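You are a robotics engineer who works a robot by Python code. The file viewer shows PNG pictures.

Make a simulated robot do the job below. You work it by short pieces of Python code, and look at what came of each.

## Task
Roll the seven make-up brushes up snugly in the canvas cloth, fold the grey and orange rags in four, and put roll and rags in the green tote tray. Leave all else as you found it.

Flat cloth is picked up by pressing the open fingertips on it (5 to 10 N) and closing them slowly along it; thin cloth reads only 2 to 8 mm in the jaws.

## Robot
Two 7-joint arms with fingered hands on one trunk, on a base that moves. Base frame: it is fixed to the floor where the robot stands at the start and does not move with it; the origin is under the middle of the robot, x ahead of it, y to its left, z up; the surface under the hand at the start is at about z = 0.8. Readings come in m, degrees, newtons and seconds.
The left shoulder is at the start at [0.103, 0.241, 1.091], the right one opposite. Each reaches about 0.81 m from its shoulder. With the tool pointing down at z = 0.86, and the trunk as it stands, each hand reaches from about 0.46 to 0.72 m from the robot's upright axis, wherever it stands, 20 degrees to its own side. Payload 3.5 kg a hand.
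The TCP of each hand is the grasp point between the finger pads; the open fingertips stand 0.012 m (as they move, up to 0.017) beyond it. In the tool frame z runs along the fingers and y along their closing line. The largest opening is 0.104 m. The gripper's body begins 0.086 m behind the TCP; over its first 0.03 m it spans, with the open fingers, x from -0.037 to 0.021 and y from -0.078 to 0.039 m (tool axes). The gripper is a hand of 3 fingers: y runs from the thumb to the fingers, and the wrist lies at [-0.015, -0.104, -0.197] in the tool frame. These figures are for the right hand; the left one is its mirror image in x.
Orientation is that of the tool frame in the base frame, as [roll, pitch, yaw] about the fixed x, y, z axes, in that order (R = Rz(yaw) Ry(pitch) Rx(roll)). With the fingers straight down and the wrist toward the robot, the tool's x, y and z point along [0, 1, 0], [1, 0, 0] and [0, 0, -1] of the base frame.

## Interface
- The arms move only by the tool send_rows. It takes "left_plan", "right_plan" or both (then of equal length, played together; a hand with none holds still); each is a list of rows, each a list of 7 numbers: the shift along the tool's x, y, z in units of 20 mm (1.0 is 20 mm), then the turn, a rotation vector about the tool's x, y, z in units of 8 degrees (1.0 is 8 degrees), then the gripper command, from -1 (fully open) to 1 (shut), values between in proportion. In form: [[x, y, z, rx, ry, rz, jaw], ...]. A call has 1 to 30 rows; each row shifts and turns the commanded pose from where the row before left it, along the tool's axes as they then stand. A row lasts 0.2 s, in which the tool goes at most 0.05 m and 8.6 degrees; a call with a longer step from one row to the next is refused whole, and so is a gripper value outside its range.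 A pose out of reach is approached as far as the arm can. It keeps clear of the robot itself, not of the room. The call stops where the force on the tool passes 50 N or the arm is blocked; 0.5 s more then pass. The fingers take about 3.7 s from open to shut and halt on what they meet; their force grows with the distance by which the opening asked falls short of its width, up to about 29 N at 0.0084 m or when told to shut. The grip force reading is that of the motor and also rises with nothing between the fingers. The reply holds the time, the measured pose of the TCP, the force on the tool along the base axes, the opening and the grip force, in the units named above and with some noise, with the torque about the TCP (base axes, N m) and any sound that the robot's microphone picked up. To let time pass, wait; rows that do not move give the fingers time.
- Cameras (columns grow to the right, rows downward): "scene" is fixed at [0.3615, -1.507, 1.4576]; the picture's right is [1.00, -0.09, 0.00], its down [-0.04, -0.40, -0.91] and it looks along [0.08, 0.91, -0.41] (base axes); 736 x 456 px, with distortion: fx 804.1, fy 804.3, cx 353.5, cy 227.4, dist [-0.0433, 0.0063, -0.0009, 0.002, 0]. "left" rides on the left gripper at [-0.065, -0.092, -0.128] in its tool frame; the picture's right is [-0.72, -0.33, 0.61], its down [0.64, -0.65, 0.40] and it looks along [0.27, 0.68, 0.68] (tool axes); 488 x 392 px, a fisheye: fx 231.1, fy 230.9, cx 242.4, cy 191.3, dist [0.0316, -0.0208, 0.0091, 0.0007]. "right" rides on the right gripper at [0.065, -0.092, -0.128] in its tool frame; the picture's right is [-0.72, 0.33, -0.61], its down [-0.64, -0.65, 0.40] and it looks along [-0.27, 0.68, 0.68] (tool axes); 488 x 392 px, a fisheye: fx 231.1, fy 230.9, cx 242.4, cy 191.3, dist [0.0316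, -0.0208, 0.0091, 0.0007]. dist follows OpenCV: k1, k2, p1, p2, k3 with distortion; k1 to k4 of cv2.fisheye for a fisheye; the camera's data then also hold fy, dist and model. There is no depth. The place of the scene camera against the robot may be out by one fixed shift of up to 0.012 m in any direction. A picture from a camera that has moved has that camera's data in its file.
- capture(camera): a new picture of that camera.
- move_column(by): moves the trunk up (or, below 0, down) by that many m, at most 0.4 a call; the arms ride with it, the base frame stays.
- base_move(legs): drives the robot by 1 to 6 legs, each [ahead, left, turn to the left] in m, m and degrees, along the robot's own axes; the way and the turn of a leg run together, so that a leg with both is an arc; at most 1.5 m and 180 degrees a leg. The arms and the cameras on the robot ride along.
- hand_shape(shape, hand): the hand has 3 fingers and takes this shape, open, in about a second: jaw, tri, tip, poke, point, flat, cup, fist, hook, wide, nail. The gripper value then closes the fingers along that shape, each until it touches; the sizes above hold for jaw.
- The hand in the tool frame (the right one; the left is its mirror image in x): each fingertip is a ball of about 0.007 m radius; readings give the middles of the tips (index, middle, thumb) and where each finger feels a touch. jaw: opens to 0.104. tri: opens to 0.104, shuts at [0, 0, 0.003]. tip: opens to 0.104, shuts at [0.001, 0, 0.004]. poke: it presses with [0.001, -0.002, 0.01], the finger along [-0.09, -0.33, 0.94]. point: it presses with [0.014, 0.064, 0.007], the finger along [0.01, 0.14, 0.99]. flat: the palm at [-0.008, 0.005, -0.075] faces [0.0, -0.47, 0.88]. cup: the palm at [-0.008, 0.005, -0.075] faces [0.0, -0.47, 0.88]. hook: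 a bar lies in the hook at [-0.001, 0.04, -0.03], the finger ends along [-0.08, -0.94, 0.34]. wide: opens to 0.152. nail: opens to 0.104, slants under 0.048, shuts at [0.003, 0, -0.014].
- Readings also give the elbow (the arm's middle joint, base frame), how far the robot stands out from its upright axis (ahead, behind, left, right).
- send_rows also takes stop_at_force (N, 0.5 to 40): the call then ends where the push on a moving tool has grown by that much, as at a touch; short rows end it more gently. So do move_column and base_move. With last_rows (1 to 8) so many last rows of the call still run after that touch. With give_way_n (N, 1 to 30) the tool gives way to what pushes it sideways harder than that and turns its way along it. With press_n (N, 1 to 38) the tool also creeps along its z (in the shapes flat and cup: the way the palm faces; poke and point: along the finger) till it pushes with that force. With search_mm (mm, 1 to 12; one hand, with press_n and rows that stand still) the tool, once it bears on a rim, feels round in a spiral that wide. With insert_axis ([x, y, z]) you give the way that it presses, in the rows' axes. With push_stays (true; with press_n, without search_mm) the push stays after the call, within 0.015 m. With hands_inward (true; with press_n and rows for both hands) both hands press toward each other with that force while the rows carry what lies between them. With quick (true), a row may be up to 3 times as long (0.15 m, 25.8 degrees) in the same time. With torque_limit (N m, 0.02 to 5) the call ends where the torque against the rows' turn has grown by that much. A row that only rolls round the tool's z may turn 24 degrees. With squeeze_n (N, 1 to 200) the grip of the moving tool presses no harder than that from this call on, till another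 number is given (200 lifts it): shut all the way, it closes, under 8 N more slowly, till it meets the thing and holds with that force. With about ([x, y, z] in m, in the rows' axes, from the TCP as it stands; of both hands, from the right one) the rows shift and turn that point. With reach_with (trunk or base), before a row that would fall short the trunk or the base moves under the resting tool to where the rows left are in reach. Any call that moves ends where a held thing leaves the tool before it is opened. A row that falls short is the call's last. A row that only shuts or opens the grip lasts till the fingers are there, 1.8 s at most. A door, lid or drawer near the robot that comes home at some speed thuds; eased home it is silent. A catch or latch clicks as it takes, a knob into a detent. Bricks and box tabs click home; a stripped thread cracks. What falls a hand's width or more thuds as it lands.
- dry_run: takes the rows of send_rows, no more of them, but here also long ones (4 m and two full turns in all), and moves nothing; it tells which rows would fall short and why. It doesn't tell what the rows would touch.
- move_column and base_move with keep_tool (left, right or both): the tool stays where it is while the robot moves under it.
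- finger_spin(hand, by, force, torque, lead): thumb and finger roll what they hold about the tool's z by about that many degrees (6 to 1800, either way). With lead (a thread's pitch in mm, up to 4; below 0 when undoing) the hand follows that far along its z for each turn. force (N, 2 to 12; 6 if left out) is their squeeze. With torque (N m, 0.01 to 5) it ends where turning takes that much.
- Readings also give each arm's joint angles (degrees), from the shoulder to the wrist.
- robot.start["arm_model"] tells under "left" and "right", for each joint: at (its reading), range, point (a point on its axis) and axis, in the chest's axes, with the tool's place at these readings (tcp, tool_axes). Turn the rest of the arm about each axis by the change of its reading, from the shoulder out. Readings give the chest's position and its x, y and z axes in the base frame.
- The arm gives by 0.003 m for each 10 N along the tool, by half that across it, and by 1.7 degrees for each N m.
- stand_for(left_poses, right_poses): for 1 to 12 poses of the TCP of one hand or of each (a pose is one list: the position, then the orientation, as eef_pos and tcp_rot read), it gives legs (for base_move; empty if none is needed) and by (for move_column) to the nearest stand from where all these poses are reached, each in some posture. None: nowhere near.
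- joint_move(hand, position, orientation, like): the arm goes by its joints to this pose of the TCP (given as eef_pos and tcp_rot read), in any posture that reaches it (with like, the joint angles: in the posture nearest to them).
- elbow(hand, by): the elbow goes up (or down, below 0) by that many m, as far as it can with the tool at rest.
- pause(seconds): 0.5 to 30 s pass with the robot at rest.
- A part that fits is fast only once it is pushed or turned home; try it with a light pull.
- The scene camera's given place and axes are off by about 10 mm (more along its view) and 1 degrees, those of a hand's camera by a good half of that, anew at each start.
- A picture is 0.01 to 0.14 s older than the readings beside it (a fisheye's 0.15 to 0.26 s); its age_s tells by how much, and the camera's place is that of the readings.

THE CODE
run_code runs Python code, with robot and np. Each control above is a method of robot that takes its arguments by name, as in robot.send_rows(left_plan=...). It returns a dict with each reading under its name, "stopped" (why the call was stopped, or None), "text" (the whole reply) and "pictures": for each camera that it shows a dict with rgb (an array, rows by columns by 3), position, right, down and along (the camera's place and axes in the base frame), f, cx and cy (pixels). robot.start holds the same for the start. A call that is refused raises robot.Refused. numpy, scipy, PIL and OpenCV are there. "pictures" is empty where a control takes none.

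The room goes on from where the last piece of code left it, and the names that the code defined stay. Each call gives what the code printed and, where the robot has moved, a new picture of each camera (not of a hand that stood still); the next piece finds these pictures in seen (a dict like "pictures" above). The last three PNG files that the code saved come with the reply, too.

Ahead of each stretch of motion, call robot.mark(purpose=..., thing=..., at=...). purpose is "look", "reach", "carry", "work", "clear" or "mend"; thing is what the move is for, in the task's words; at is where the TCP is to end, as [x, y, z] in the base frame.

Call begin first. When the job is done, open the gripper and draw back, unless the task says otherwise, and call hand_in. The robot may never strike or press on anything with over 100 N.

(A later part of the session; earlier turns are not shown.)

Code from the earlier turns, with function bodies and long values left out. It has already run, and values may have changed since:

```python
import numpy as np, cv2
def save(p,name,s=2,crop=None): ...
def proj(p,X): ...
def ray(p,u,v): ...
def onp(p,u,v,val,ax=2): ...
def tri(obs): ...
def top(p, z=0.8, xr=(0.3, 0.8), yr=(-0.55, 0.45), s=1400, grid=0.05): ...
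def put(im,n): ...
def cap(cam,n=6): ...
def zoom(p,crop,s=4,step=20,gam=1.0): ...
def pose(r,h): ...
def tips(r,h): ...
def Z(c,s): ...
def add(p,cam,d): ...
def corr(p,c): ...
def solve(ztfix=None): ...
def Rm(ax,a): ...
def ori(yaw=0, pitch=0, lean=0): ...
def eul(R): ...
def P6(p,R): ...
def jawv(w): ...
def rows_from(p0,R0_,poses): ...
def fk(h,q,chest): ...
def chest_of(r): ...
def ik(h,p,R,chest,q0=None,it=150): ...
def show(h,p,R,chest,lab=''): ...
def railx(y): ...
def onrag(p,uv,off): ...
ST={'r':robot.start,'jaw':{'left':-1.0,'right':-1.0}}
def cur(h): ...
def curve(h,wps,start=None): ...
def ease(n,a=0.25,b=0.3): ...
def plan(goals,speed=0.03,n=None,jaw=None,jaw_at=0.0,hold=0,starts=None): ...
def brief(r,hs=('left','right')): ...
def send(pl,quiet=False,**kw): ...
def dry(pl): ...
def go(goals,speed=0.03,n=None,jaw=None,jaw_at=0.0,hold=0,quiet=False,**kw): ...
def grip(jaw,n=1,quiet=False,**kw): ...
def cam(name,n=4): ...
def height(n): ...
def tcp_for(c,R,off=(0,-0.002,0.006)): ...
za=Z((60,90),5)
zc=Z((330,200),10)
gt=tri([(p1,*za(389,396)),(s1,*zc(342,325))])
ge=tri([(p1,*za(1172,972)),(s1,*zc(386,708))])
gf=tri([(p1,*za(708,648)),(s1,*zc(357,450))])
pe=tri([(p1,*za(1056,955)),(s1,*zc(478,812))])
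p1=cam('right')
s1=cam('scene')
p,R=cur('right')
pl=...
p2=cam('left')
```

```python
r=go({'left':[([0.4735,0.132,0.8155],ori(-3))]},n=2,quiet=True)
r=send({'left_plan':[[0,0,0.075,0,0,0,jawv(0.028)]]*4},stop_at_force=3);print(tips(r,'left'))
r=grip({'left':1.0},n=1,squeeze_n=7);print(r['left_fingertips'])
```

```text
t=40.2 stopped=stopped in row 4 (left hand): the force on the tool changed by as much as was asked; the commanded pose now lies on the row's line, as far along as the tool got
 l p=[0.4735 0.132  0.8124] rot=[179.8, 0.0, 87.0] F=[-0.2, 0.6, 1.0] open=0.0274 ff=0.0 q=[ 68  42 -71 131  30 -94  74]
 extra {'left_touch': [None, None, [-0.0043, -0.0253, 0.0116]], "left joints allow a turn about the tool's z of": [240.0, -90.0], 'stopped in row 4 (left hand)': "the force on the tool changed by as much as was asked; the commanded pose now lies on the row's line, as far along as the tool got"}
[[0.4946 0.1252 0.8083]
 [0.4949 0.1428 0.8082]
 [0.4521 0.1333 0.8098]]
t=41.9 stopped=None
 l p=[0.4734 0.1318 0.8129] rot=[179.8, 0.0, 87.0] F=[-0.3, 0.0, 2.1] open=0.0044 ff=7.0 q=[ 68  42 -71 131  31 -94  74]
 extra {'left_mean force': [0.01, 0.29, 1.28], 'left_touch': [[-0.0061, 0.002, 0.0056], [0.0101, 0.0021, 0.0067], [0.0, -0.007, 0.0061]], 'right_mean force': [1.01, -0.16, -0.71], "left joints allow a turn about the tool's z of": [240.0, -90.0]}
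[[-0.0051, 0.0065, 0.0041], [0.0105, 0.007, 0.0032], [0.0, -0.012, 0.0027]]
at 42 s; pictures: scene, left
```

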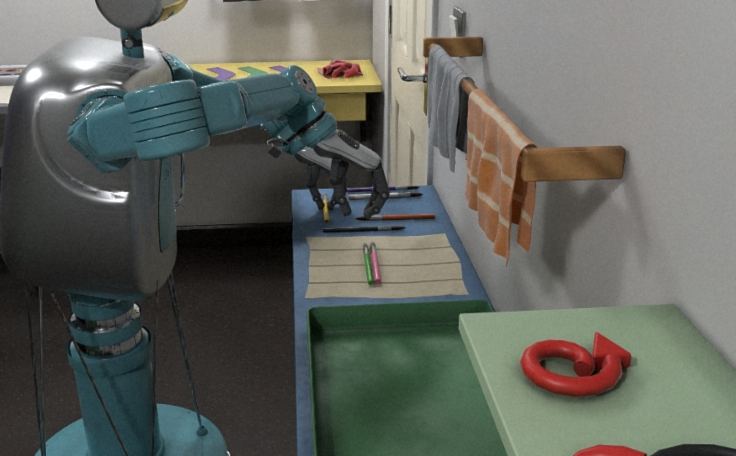

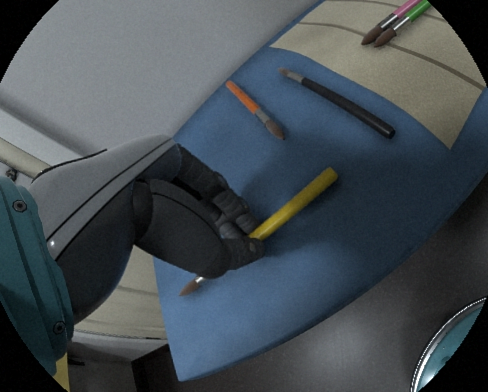

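```python
robot.mark(purpose='carry',thing='yellow make-up brush',at=[0.517,-0.158,0.82])
r=go({'left':[([0.476,0.128,0.83],ori(-3)),([0.49,0.10,0.85],ori(-3,-3))]},n=5,quiet=True)
r=robot.base_move(legs=[[0.008,-0.14,0]]);ST['r']=r;brief(r);print(r['robot x, y, heading'])
OFF={'left':(0,-0.0025,0.0072)}
Rp=ori(-3.7,-20)
tgt=tcp_for([0.5165,-0.158,0.8125],Rp,OFF['left'])
pl=plan({'left':[(tgt+[-0.002,0.0,0.014],Rp)]})
dry(pl)
```

```text
t=42.9 stopped=stopped in row 4 (left hand): the held thing left the tool; the commanded pose is now the measured one
 l p=[0.4819 0.1183 0.8415] rot=[179.3, 0.0, 87.0] F=[0.1, 0.3, -0.1] open=0.0000 ff=1.2 q=[ 72  38 -68 130  34 -98  74]
 extra {"left joints allow a turn about the tool's z of": [240.0, -90.0], 'stopped in row 4 (left hand)': 'the held thing left the tool; the commanded pose is now the measured one'}
t=44.5 stopped=None
 l p=[ 0.4893 -0.0205  0.8416] rot=[179.3, 0.0, 87.0] F=[-0.2, -0.1, -0.3] open=0.0000 ff=2.8 q=[ 72  38 -68 130  34 -98  74]
 r p=[ 0.5086 -0.4083  0.9599] rot=[179.7, 0.0, 80.5] F=[1.2, -0.4, -0.2] open=0.0181 ff=0.0 q=[ 143   62 -121  130 -110   73 -101]
[0.0094, -0.1389, -0.2]
7 rows: every row is in reach
left fingertips at the last pose, as now bent (base frame): [[0.517, -0.164, 0.831], [0.519, -0.147, 0.831], [0.508, -0.156, 0.829]]
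at 45 s; pictures: scene, right, left
```

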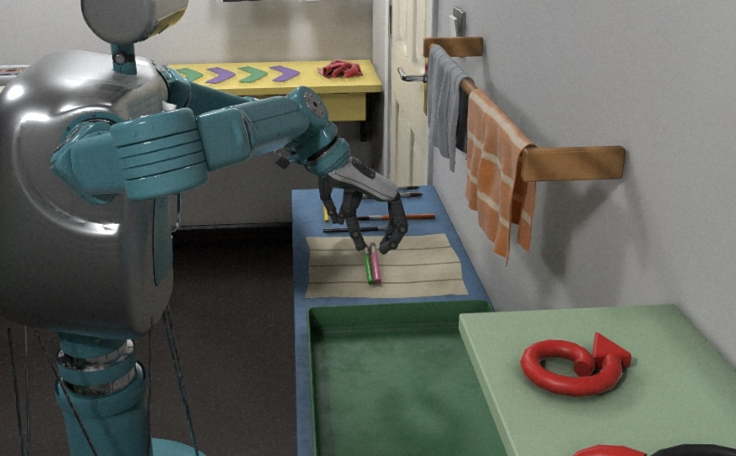

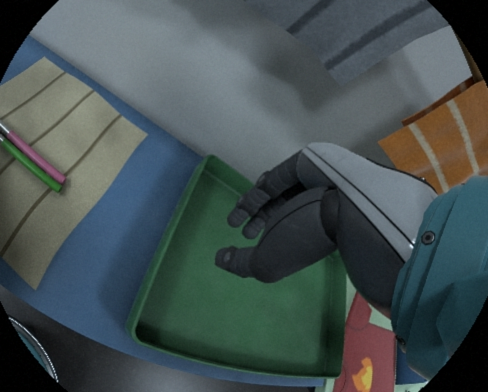

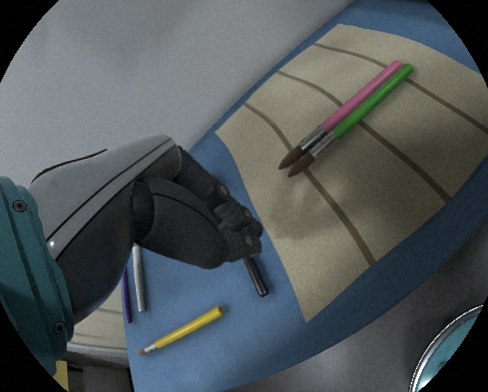

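```python
p2=cam('left');put(top(p2,z=0.805,xr=(0.40,0.74),yr=(-0.05,0.28),s=3500,grid=0.01),'a.png')
s1=cam('scene');put(zoom(s1,(300,180,440,250),8,gam=0.7),'c.png')
robot.mark(purpose='mend',thing='yellow make-up brush',at=[0.474,0.13,0.80])
r=robot.hand_shape(shape='nail',hand='left');ST['r']=r;ST['jaw']['left']=-1.0;brief(r,['left']);print(r['left_fingertips'])
```

```text
t=48.8 stopped=None
 l p=[ 0.4893 -0.0207  0.8415] rot=[179.3, 0.0, 87.0] F=[0.0, -0.4, 0.1] open=0.0943 ff=0.1 q=[ 72  38 -68 130  34 -98  74]
[[-0.0014, 0.0559, 0.0029], [0.0093, -0.0044, -0.0464], [0.0017, -0.0591, 0.0024]]
at 49 s; pictures: scene, left, a.png, c.png
```

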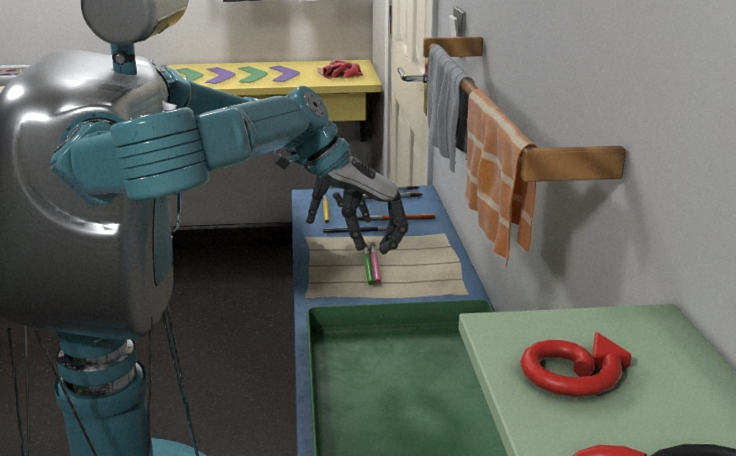

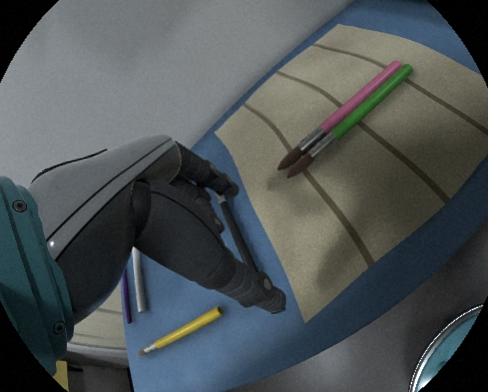

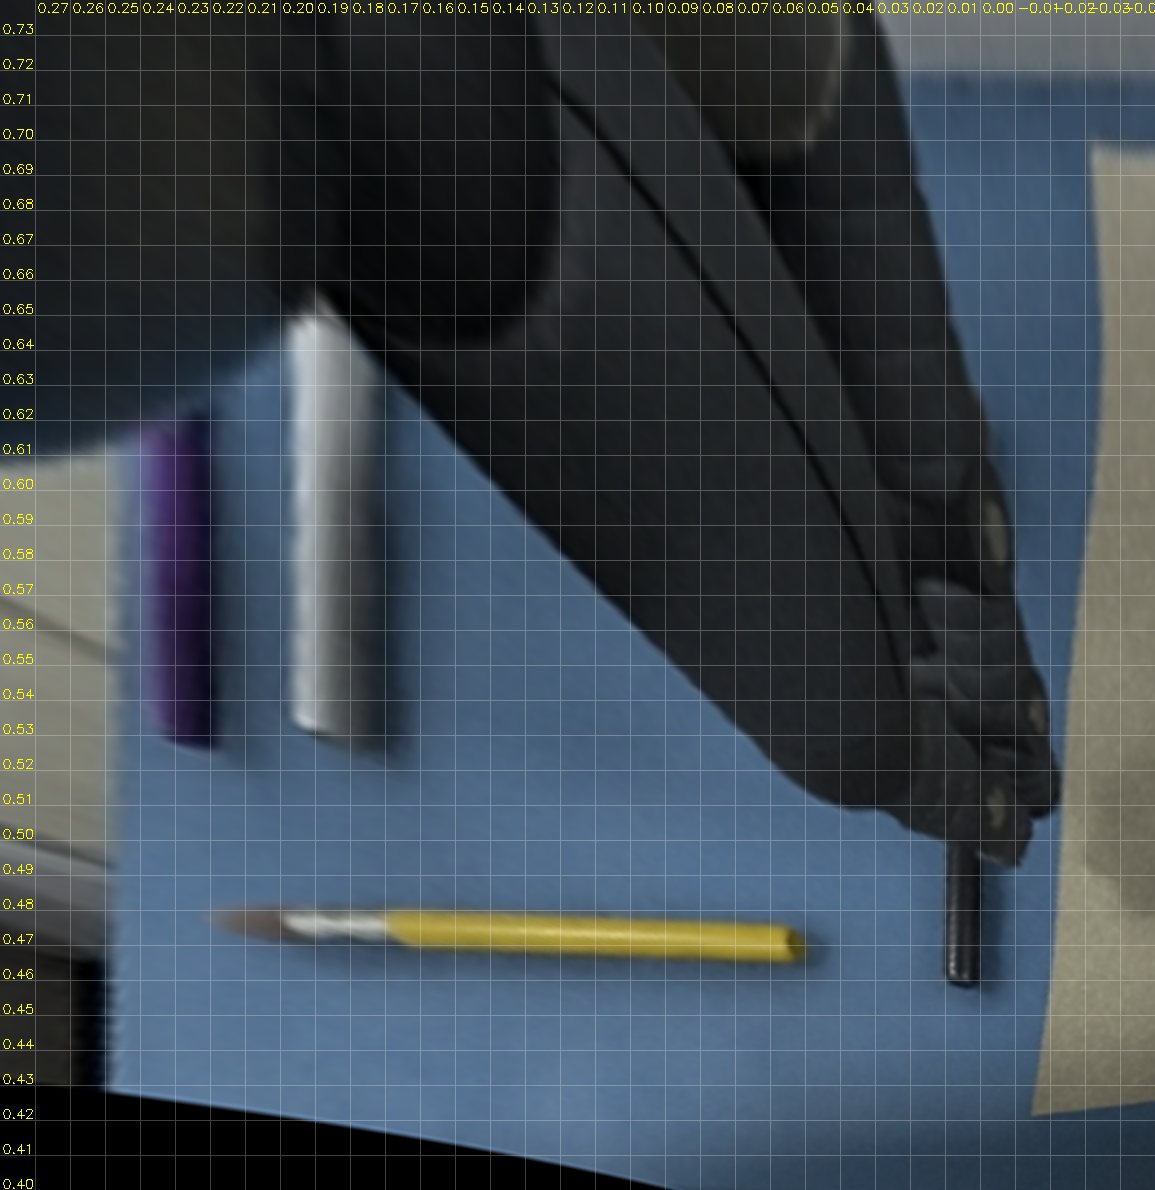

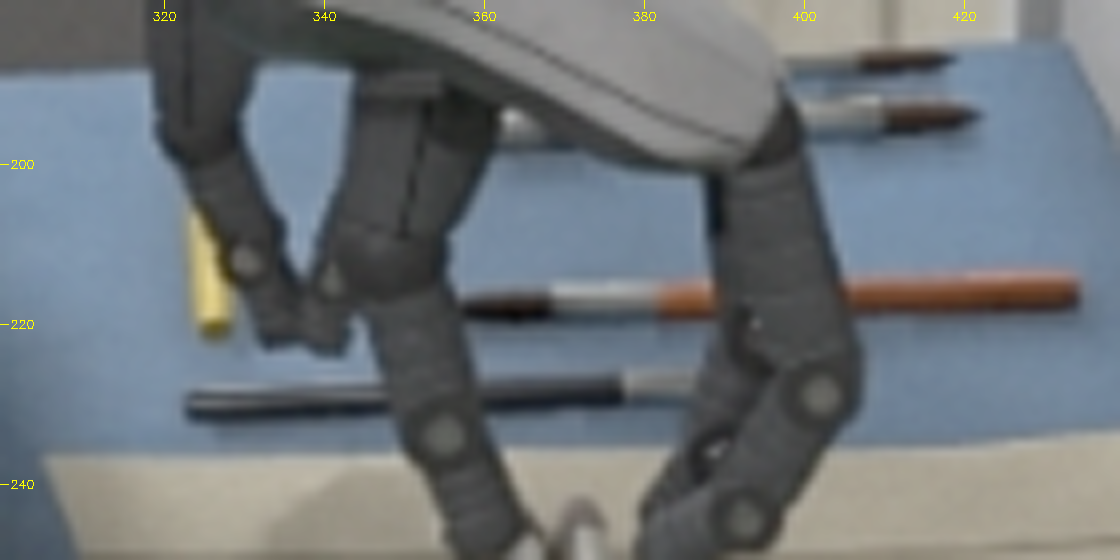

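```python
pl=plan({'left':[([0.476,0.11,0.84],ori(-2.5)),([0.4738,0.136,0.822],ori(-2.5))]},jaw={'left':jawv(0.023)},n=14,hold=1)
if 'every row' in dry(pl): r=send(pl);print(r['left_fingertips'],tips(r,'left'))
s1=cam('scene');put(zoom(s1,(290,150,400,250),8,gam=0.7),'c.png')
```

```text
15 rows: every row is in reach
left fingertips at the last pose, as now bent (base frame): [[0.531, 0.133, 0.819], [0.47, 0.146, 0.868], [0.415, 0.14, 0.82]]
t=52.1 stopped=None
 l p=[0.4741 0.1364 0.8217] rot=[179.8, 0.1, 87.6] F=[0.0, -0.4, 0.1] open=0.0233 ff=0.0 q=[ 61  73 -60 135  41 -71  62]
 extra {"left joints allow a turn about the tool's z of": [230.0, -100.0]}
[[-0.0019, 0.0196, -0.014], [0.0094, -0.0045, -0.0467], [-0.0017, -0.0185, -0.0153]] [[0.4936 0.1337 0.8358]
 [0.4698 0.1461 0.8684]
 [0.4555 0.1355 0.8369]]
at 52 s; pictures: scene, left, c.png
```

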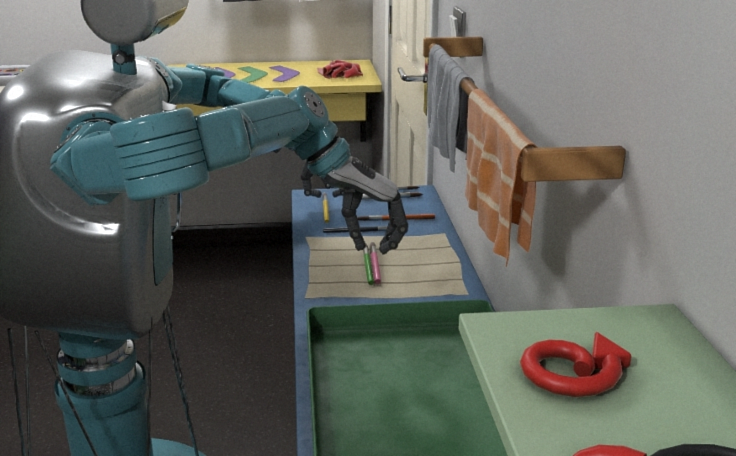

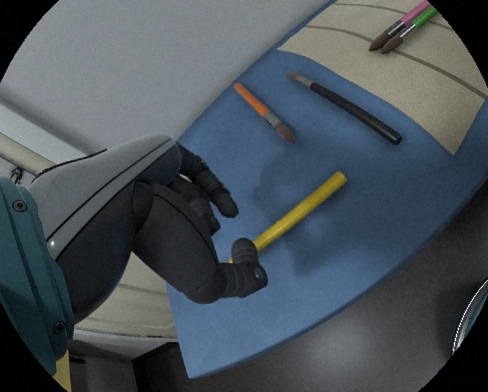

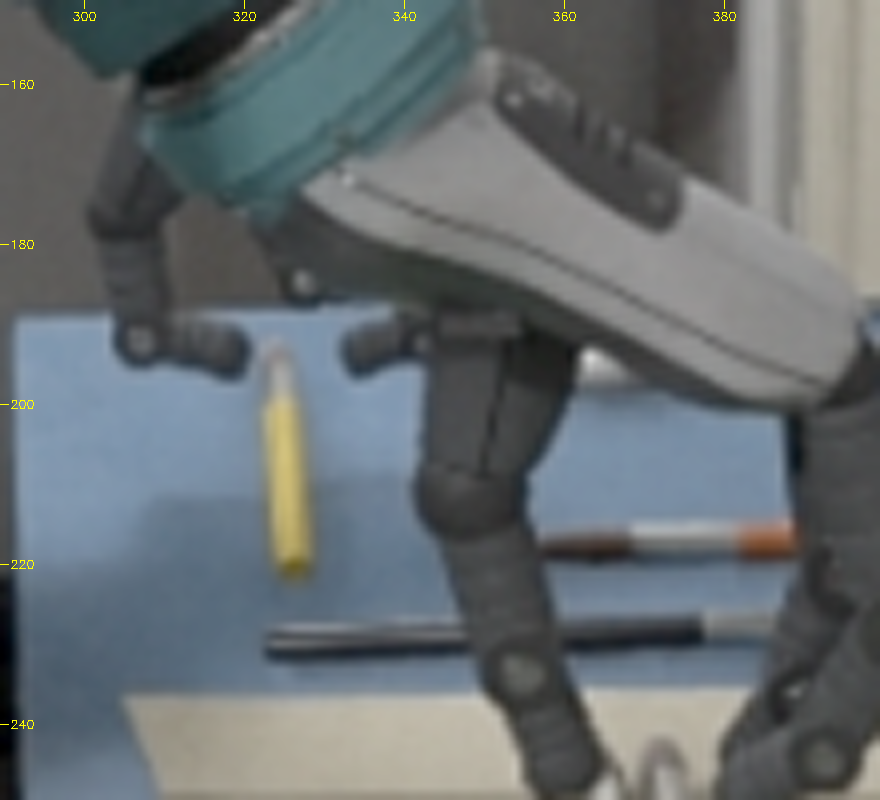

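```python
def nailpick(h,p,R,w,sq=6):
    go({h:[(p,R)]},n=4,quiet=True)
    r=grip({h:jawv(w)},n=2,press_n=3,quiet=True);print('down',r[h+'_eef_pos'],r[h+'_force'],r.get(h+'_touch'))
    r=grip({h:1.0},n=2,press_n=3,squeeze_n=sq);print(r[h+'_fingertips'])
    return r
r=nailpick('left',[0.4733,0.136,0.798],ori(-2.5),0.023)
r=send({'left_plan':[[0,0,-0.4,0,0,0,1]]*3});print(r['left_fingertips'])
s1=cam('scene');put(zoom(s1,(290,150,400,250),8,gam=0.7),'c.png')
```

```text
down [0.4726, 0.1354, 0.7956] [0.2, 0.3, 0.1] None
t=56.4 stopped=None
 l p=[0.473  0.1355 0.7953] rot=[-179.8, 0.1, 87.6] F=[0.3, 0.4, 3.4] open=0.0037 ff=5.9 q=[ 57  71 -62 133  37 -68  63]
 extra {'left_mean force': [0.26, 0.36, 3.28], 'left_touch': [[-0.0015, 0.0031, -0.0099], None, [-0.0019, -0.0062, -0.0112]], 'right_mean force': [1.4, -0.31, -0.66], "left joints allow a turn about the tool's z of": [230.0, -100.0]}
[[-0.0037, 0.0074, -0.013], [0.0089, -0.0044, -0.0571], [-0.0028, -0.0122, -0.0154]]
t=57.5 stopped=None
 l p=[0.4725 0.1366 0.8187] rot=[-179.8, 0.1, 87.6] F=[0.1, 0.4, 0.0] open=0.0033 ff=6.0 q=[ 60  72 -60 135  41 -71  62]
 extra {'left_touch': [[-0.001, 0.0021, -0.0087], None, [0.0001, -0.0075, -0.0094]], "left joints allow a turn about the tool's z of": [230.0, -100.0]}
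[[-0.0037, 0.0074, -0.013], [0.0084, -0.0028, -0.0571], [-0.0028, -0.0122, -0.0154]]
at 58 s; pictures: scene, left, c.png
```

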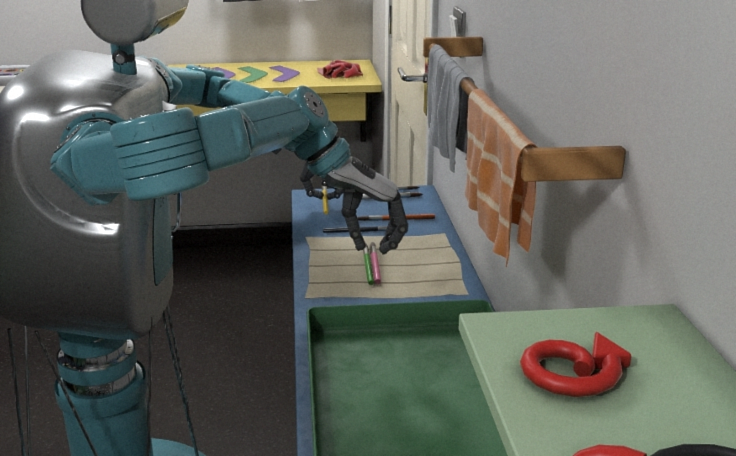

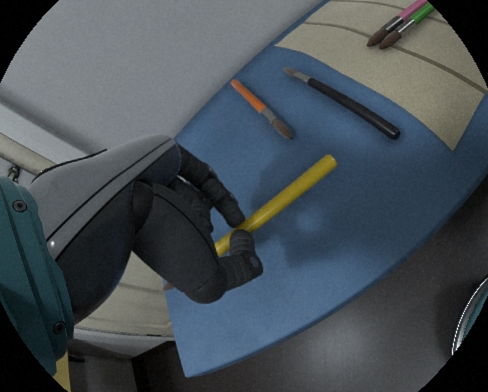

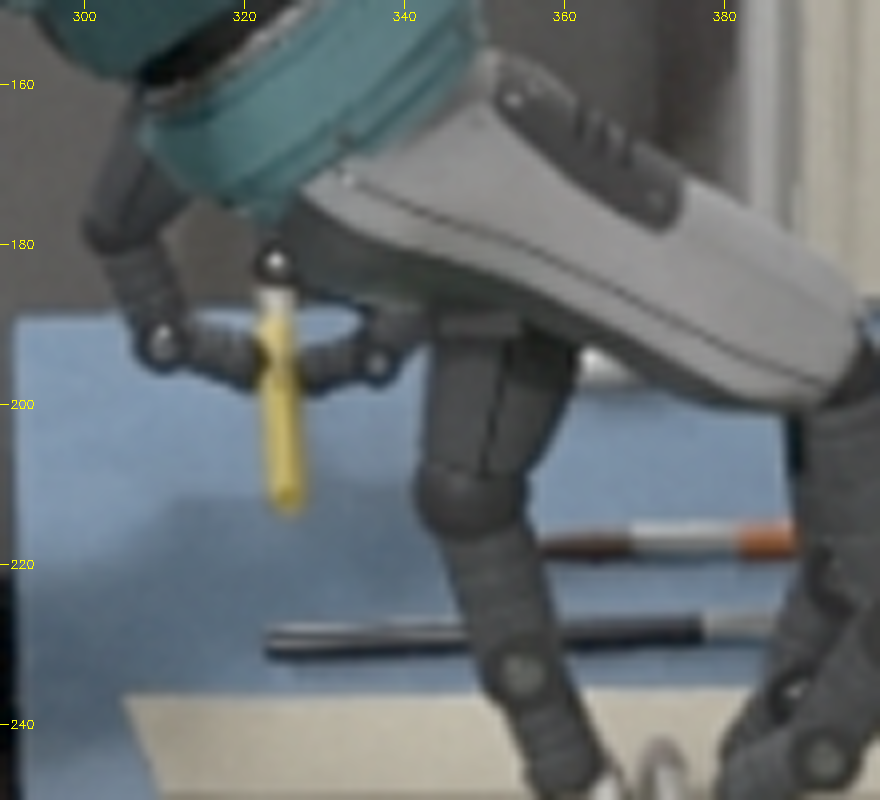

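```python
robot.mark(purpose='carry',thing='yellow make-up brush',at=[0.52,-0.154,0.806])
OFFN=(0,-0.0027,-0.0095)
Rp=ori(-2.8,-12)
tgt=tcp_for([0.517,-0.154,0.826],Rp,OFFN)
pl=plan({'left':[([0.50,0.0,0.835],ori(-2.6,-6)),(tgt,Rp)]},speed=0.028)
if 'every row' in dry(pl): r=send(pl);print(tips(r,'left'))
def look2(cl=(200,30,470,310),cs=(330,200,430,300)):
    global p2,s1,za,zc
    p2=cam('left');s1=cam('scene');za=Z(cl[:2],4);zc=Z(cs[:2],10)
    put(zoom(p2,cl,4,gam=0.8),'a.png');put(zoom(s1,cs,10,gam=0.7),'c.png')
look2((140,60,420,340))
p1=cam('right');put(top(p1,z=0.8065,xr=(0.45,0.65),yr=(-0.3,0.0),s=4000,grid=0.01),'b.png')
```

```text
14 rows: every row is in reach
left fingertips at the last pose, as now bent (base frame): [[0.525, -0.159, 0.831], [0.506, -0.145, 0.872], [0.506, -0.157, 0.829]]
t=60.7 stopped=None
 l p=[ 0.521  -0.1547  0.8164] rot=[168.0, -0.4, 87.1] F=[-0.4, 0.7, 0.3] open=0.0030 ff=5.8 q=[ 69  12 -77 112  10 -99  77]
 extra {'left_touch': [[-0.0009, 0.0024, -0.0092], None, [-0.0022, -0.0071, -0.0102]], "left joints allow a turn about the tool's z of": [240.0, -20.0]}
[[ 0.5253 -0.1587  0.8306]
 [ 0.507  -0.1459  0.8742]
 [ 0.5057 -0.1568  0.8289]]
at 61 s; pictures: scene, left, a.png, c.png, b.png
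```

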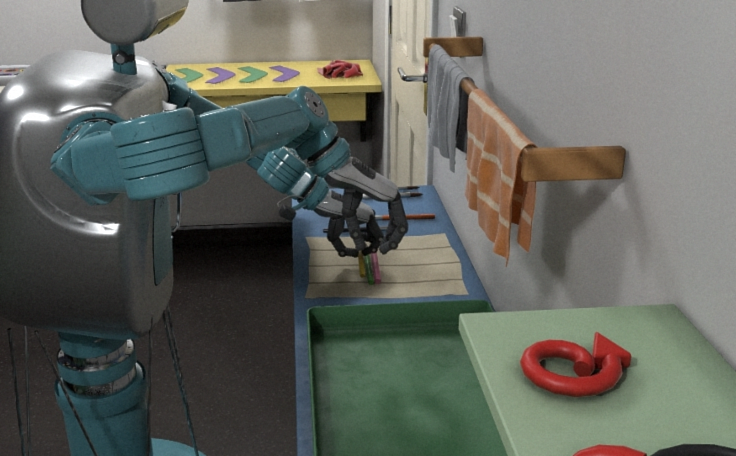

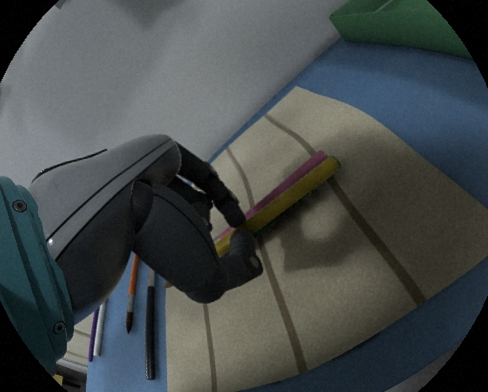

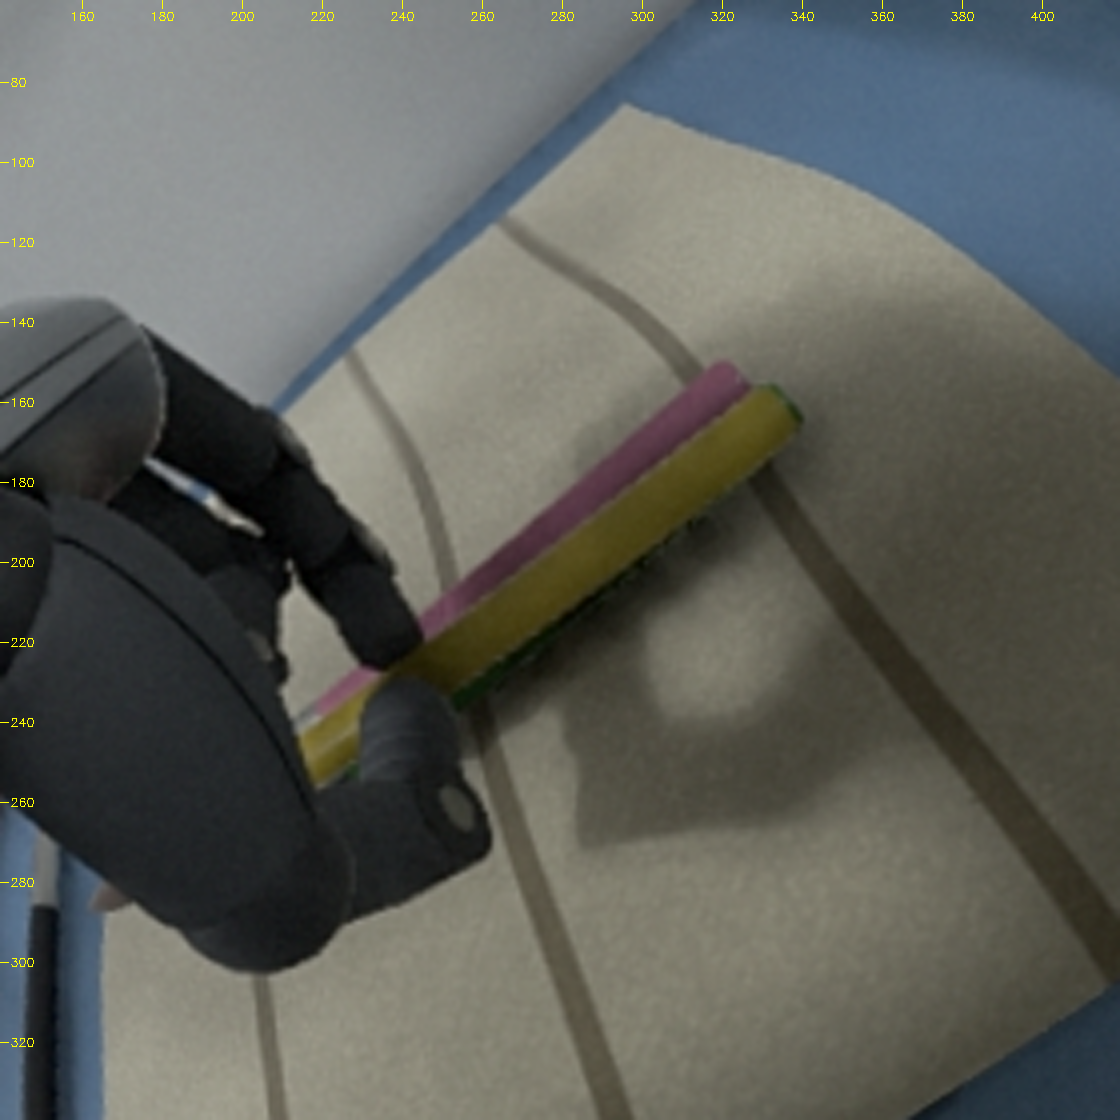

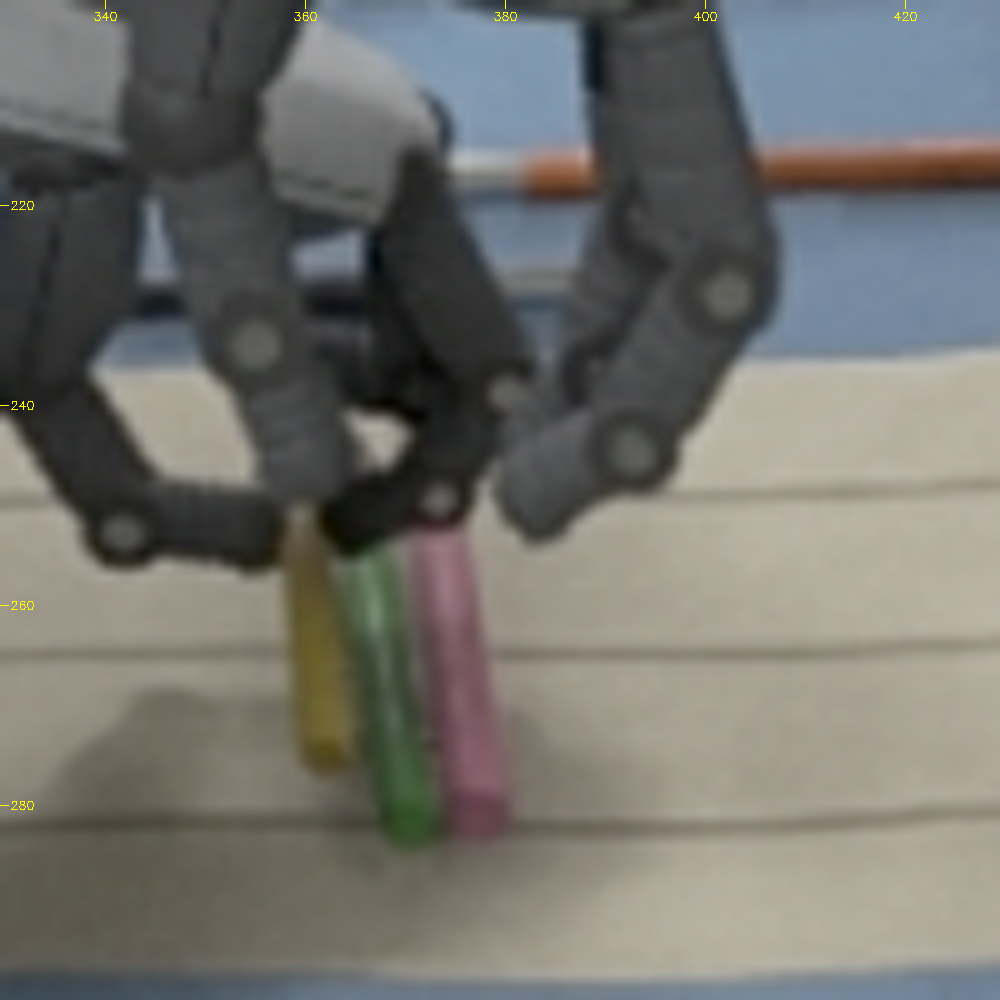

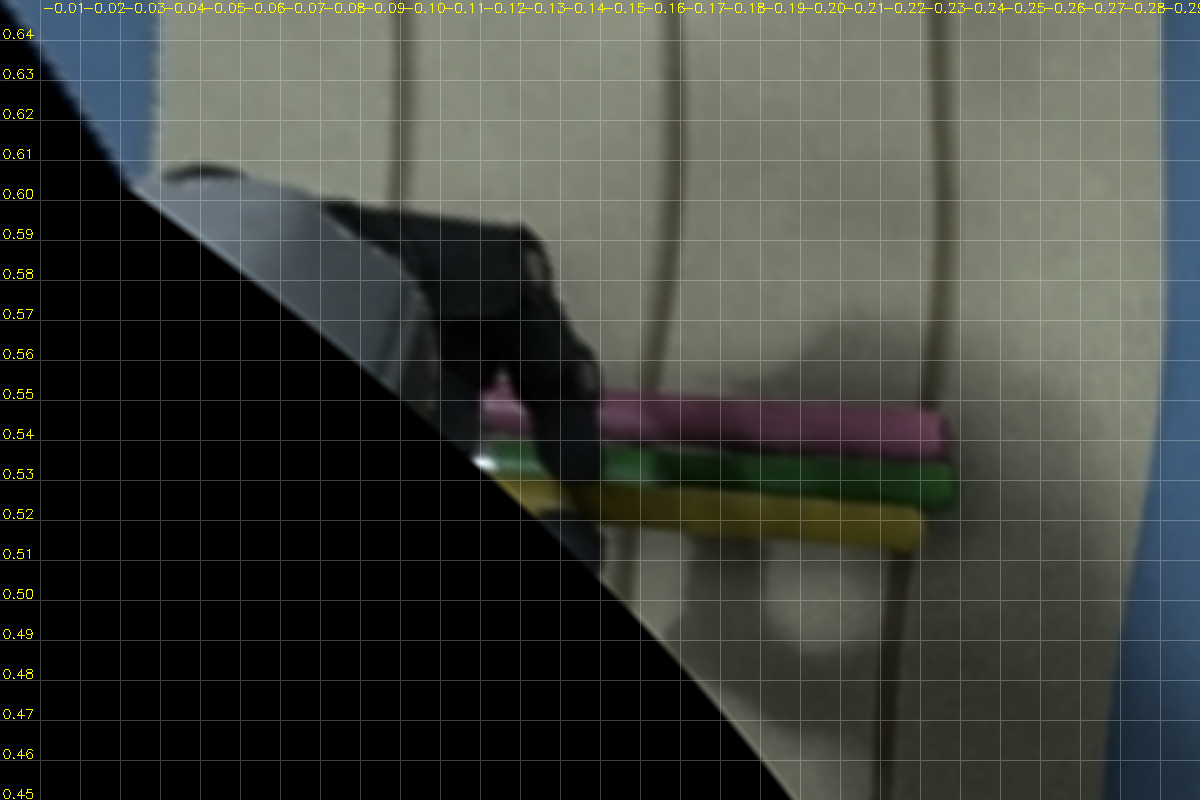

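```python
ye=tri([(p2,*za(778,400)),(s1,*zc(324,752))]);print(ye)
p,R=cur('left');c=p+R@np.array(OFFN);d=c-ye[0];print(c,np.degrees(np.arctan2(d[0],d[1])),np.degrees(np.arctan2(d[2],d[1])))
dyaw=float(np.clip(np.degrees(np.arctan2(d[0],d[1]))-2.7,-3,3))
Rn=Rm('z',dyaw)@R
r=go({'left':[(tcp_for([0.5172,-0.153,0.8165],Rn,OFFN),Rn)]},n=3,quiet=True)
robot.mark(purpose='clear',thing='yellow make-up brush',at=list(cur('left')[0]+[0,0,0.02]))
r=grip({'left':jawv(0.02)},n=1)
look2((140,60,420,340))
p1=cam('right');put(top(p1,z=0.8065,xr=(0.45,0.65),yr=(-0.3,0.0),s=4000,grid=0.01),'b.png')
```

```text
(array([ 0.5124, -0.2361,  0.821 ]), [array([1.1, 0.8]), array([ 0.3, -0.4])])
[ 0.5164 -0.1545  0.8251] 2.785442313499575 2.9011394335183724
t=63.0 stopped=None
 l p=[ 0.5219 -0.1528  0.8075] rot=[168.0, -0.3, 87.1] F=[0.4, 0.9, 0.9] open=0.0204 ff=0.1 q=[ 68  13 -78 112   9 -98  77]
 extra {'left_mean force': [0.41, 0.88, 0.93], 'right_mean force': [1.08, -0.02, 0.36], "left joints allow a turn about the tool's z of": [240.0, -30.0]}
at 63 s; pictures: scene, left, a.png, c.png, b.png
```

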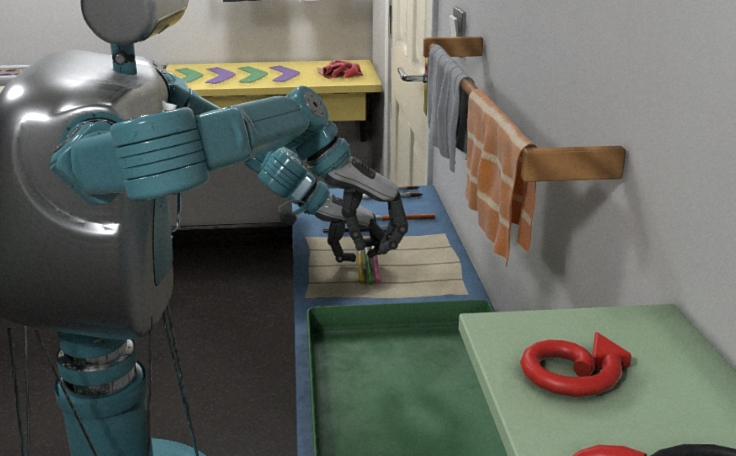

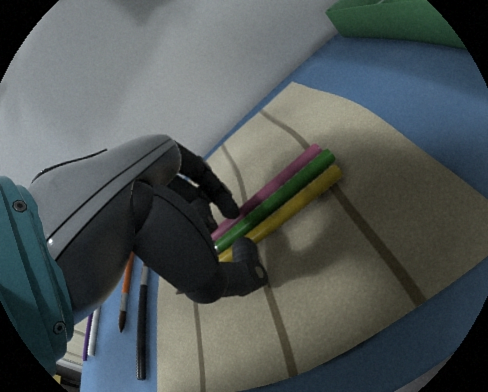

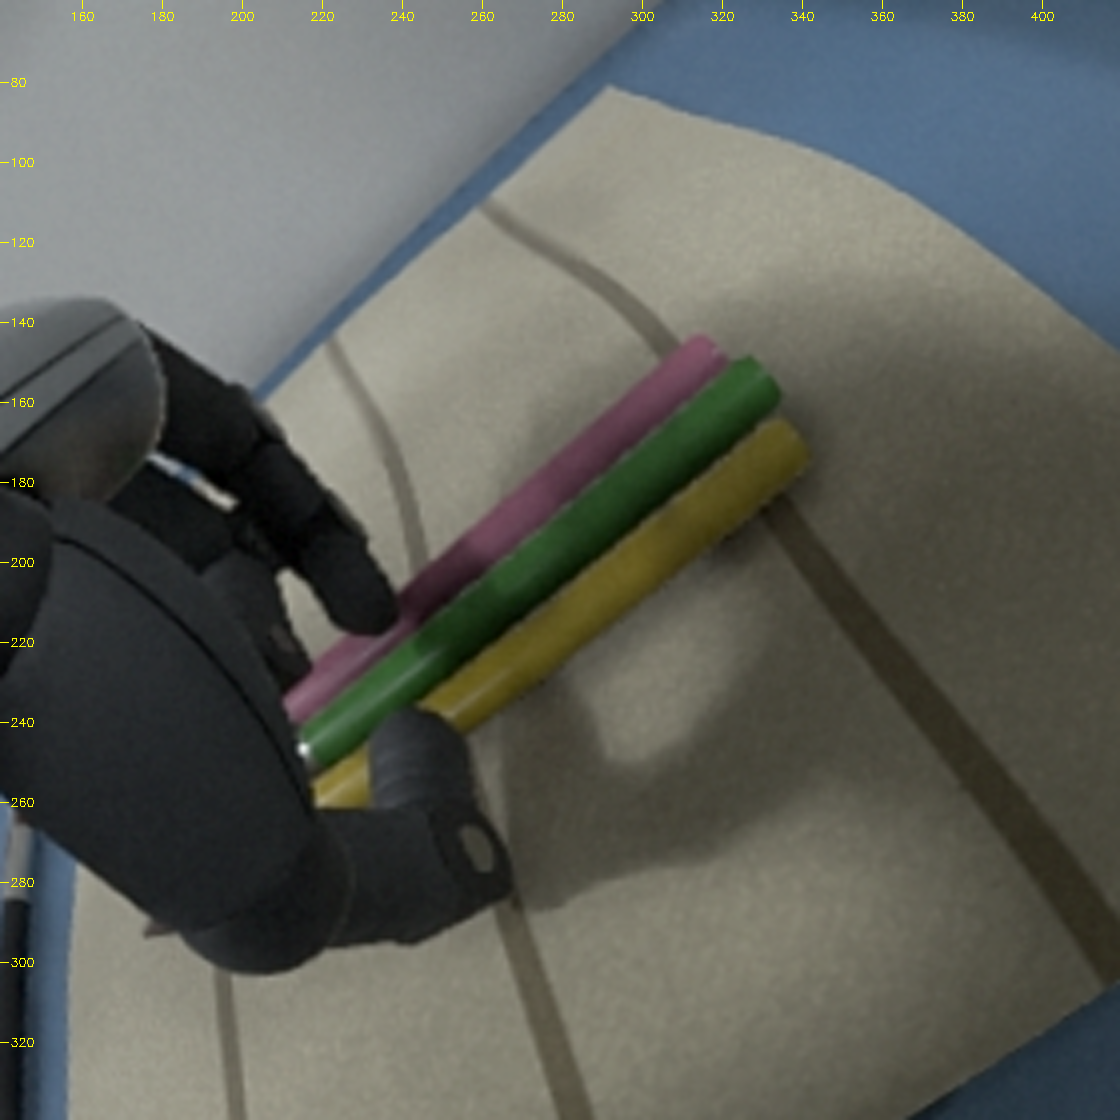

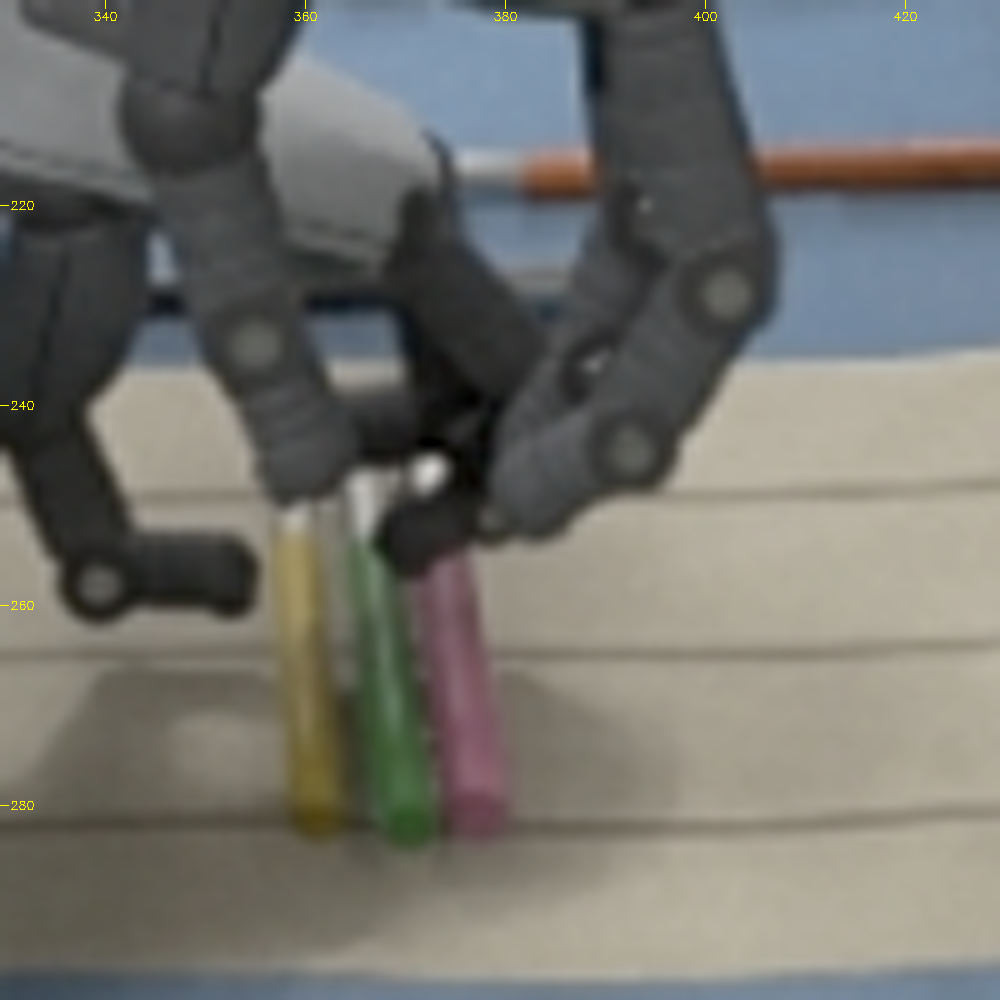

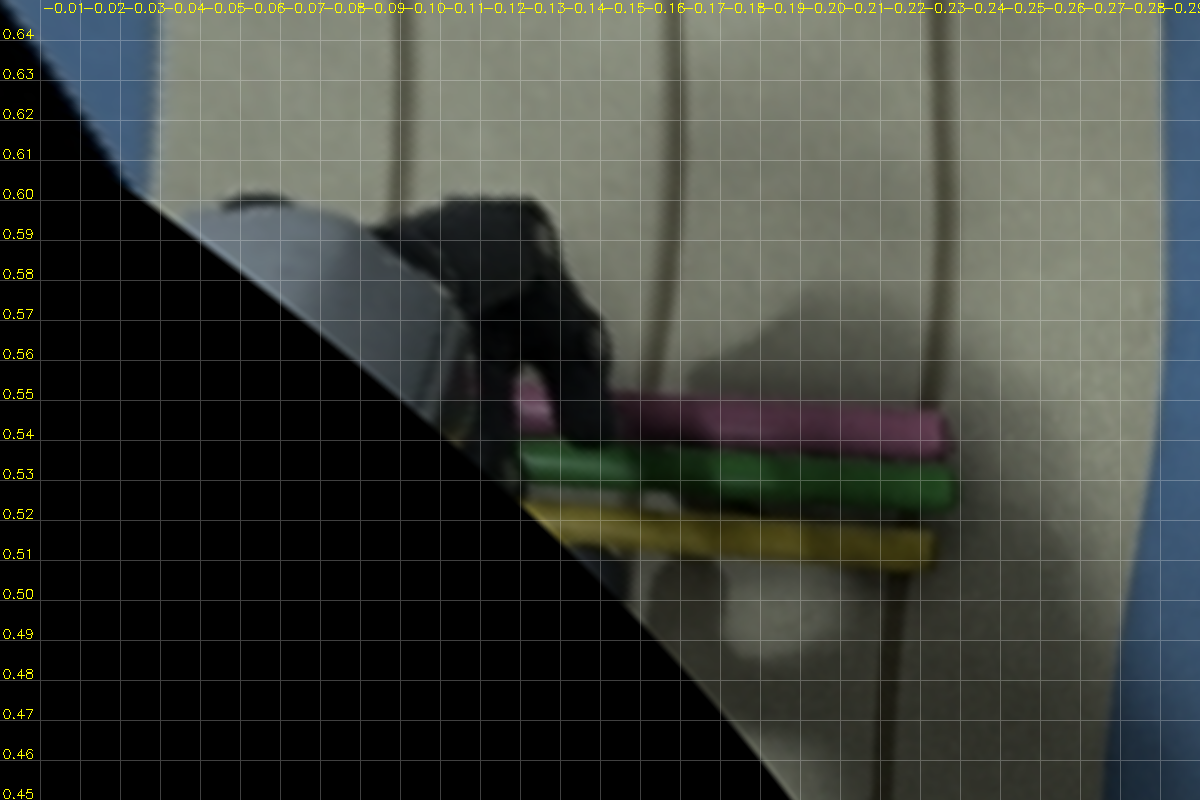

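```python
robot.mark(purpose='reach',thing='orange make-up brush',at=[0.625,0.058,0.796])
p,R=cur('left')
pl=plan({'left':[(p+[0.002,0.006,0.018],ori(-5,-10)),([0.58,-0.02,0.838],ori(-55,-3)),([0.625,0.058,0.812],ori(-93))]},jaw={'left':jawv(0.022)})
if 'every row' in dry(pl): r=send(pl);print(tips(r,'left'))
p2=cam('left');put(top(p2,z=0.805,xr=(0.44,0.74),yr=(-0.28,0.14),s=3300,grid=0.01),'a.png')
```

```text
18 rows: every row is in reach
left fingertips at the last pose, as now bent (base frame): [[0.621, 0.041, 0.826], [0.634, 0.061, 0.86], [0.624, 0.076, 0.827]]
t=67.0 stopped=None
 l p=[0.6249 0.0578 0.8119] rot=[179.6, -0.1, -2.9] F=[-0.5, 0.6, 0.1] open=0.0218 ff=0.1 q=[ 83  29 -62  53 102 -82 -76]
 extra {"left joints allow a turn about the tool's z of": [20.0, -210.0]}
[[0.6215 0.0397 0.8255]
 [0.6337 0.062  0.8595]
 [0.6228 0.0771 0.8265]]
at 67 s; pictures: scene, left, a.png
```

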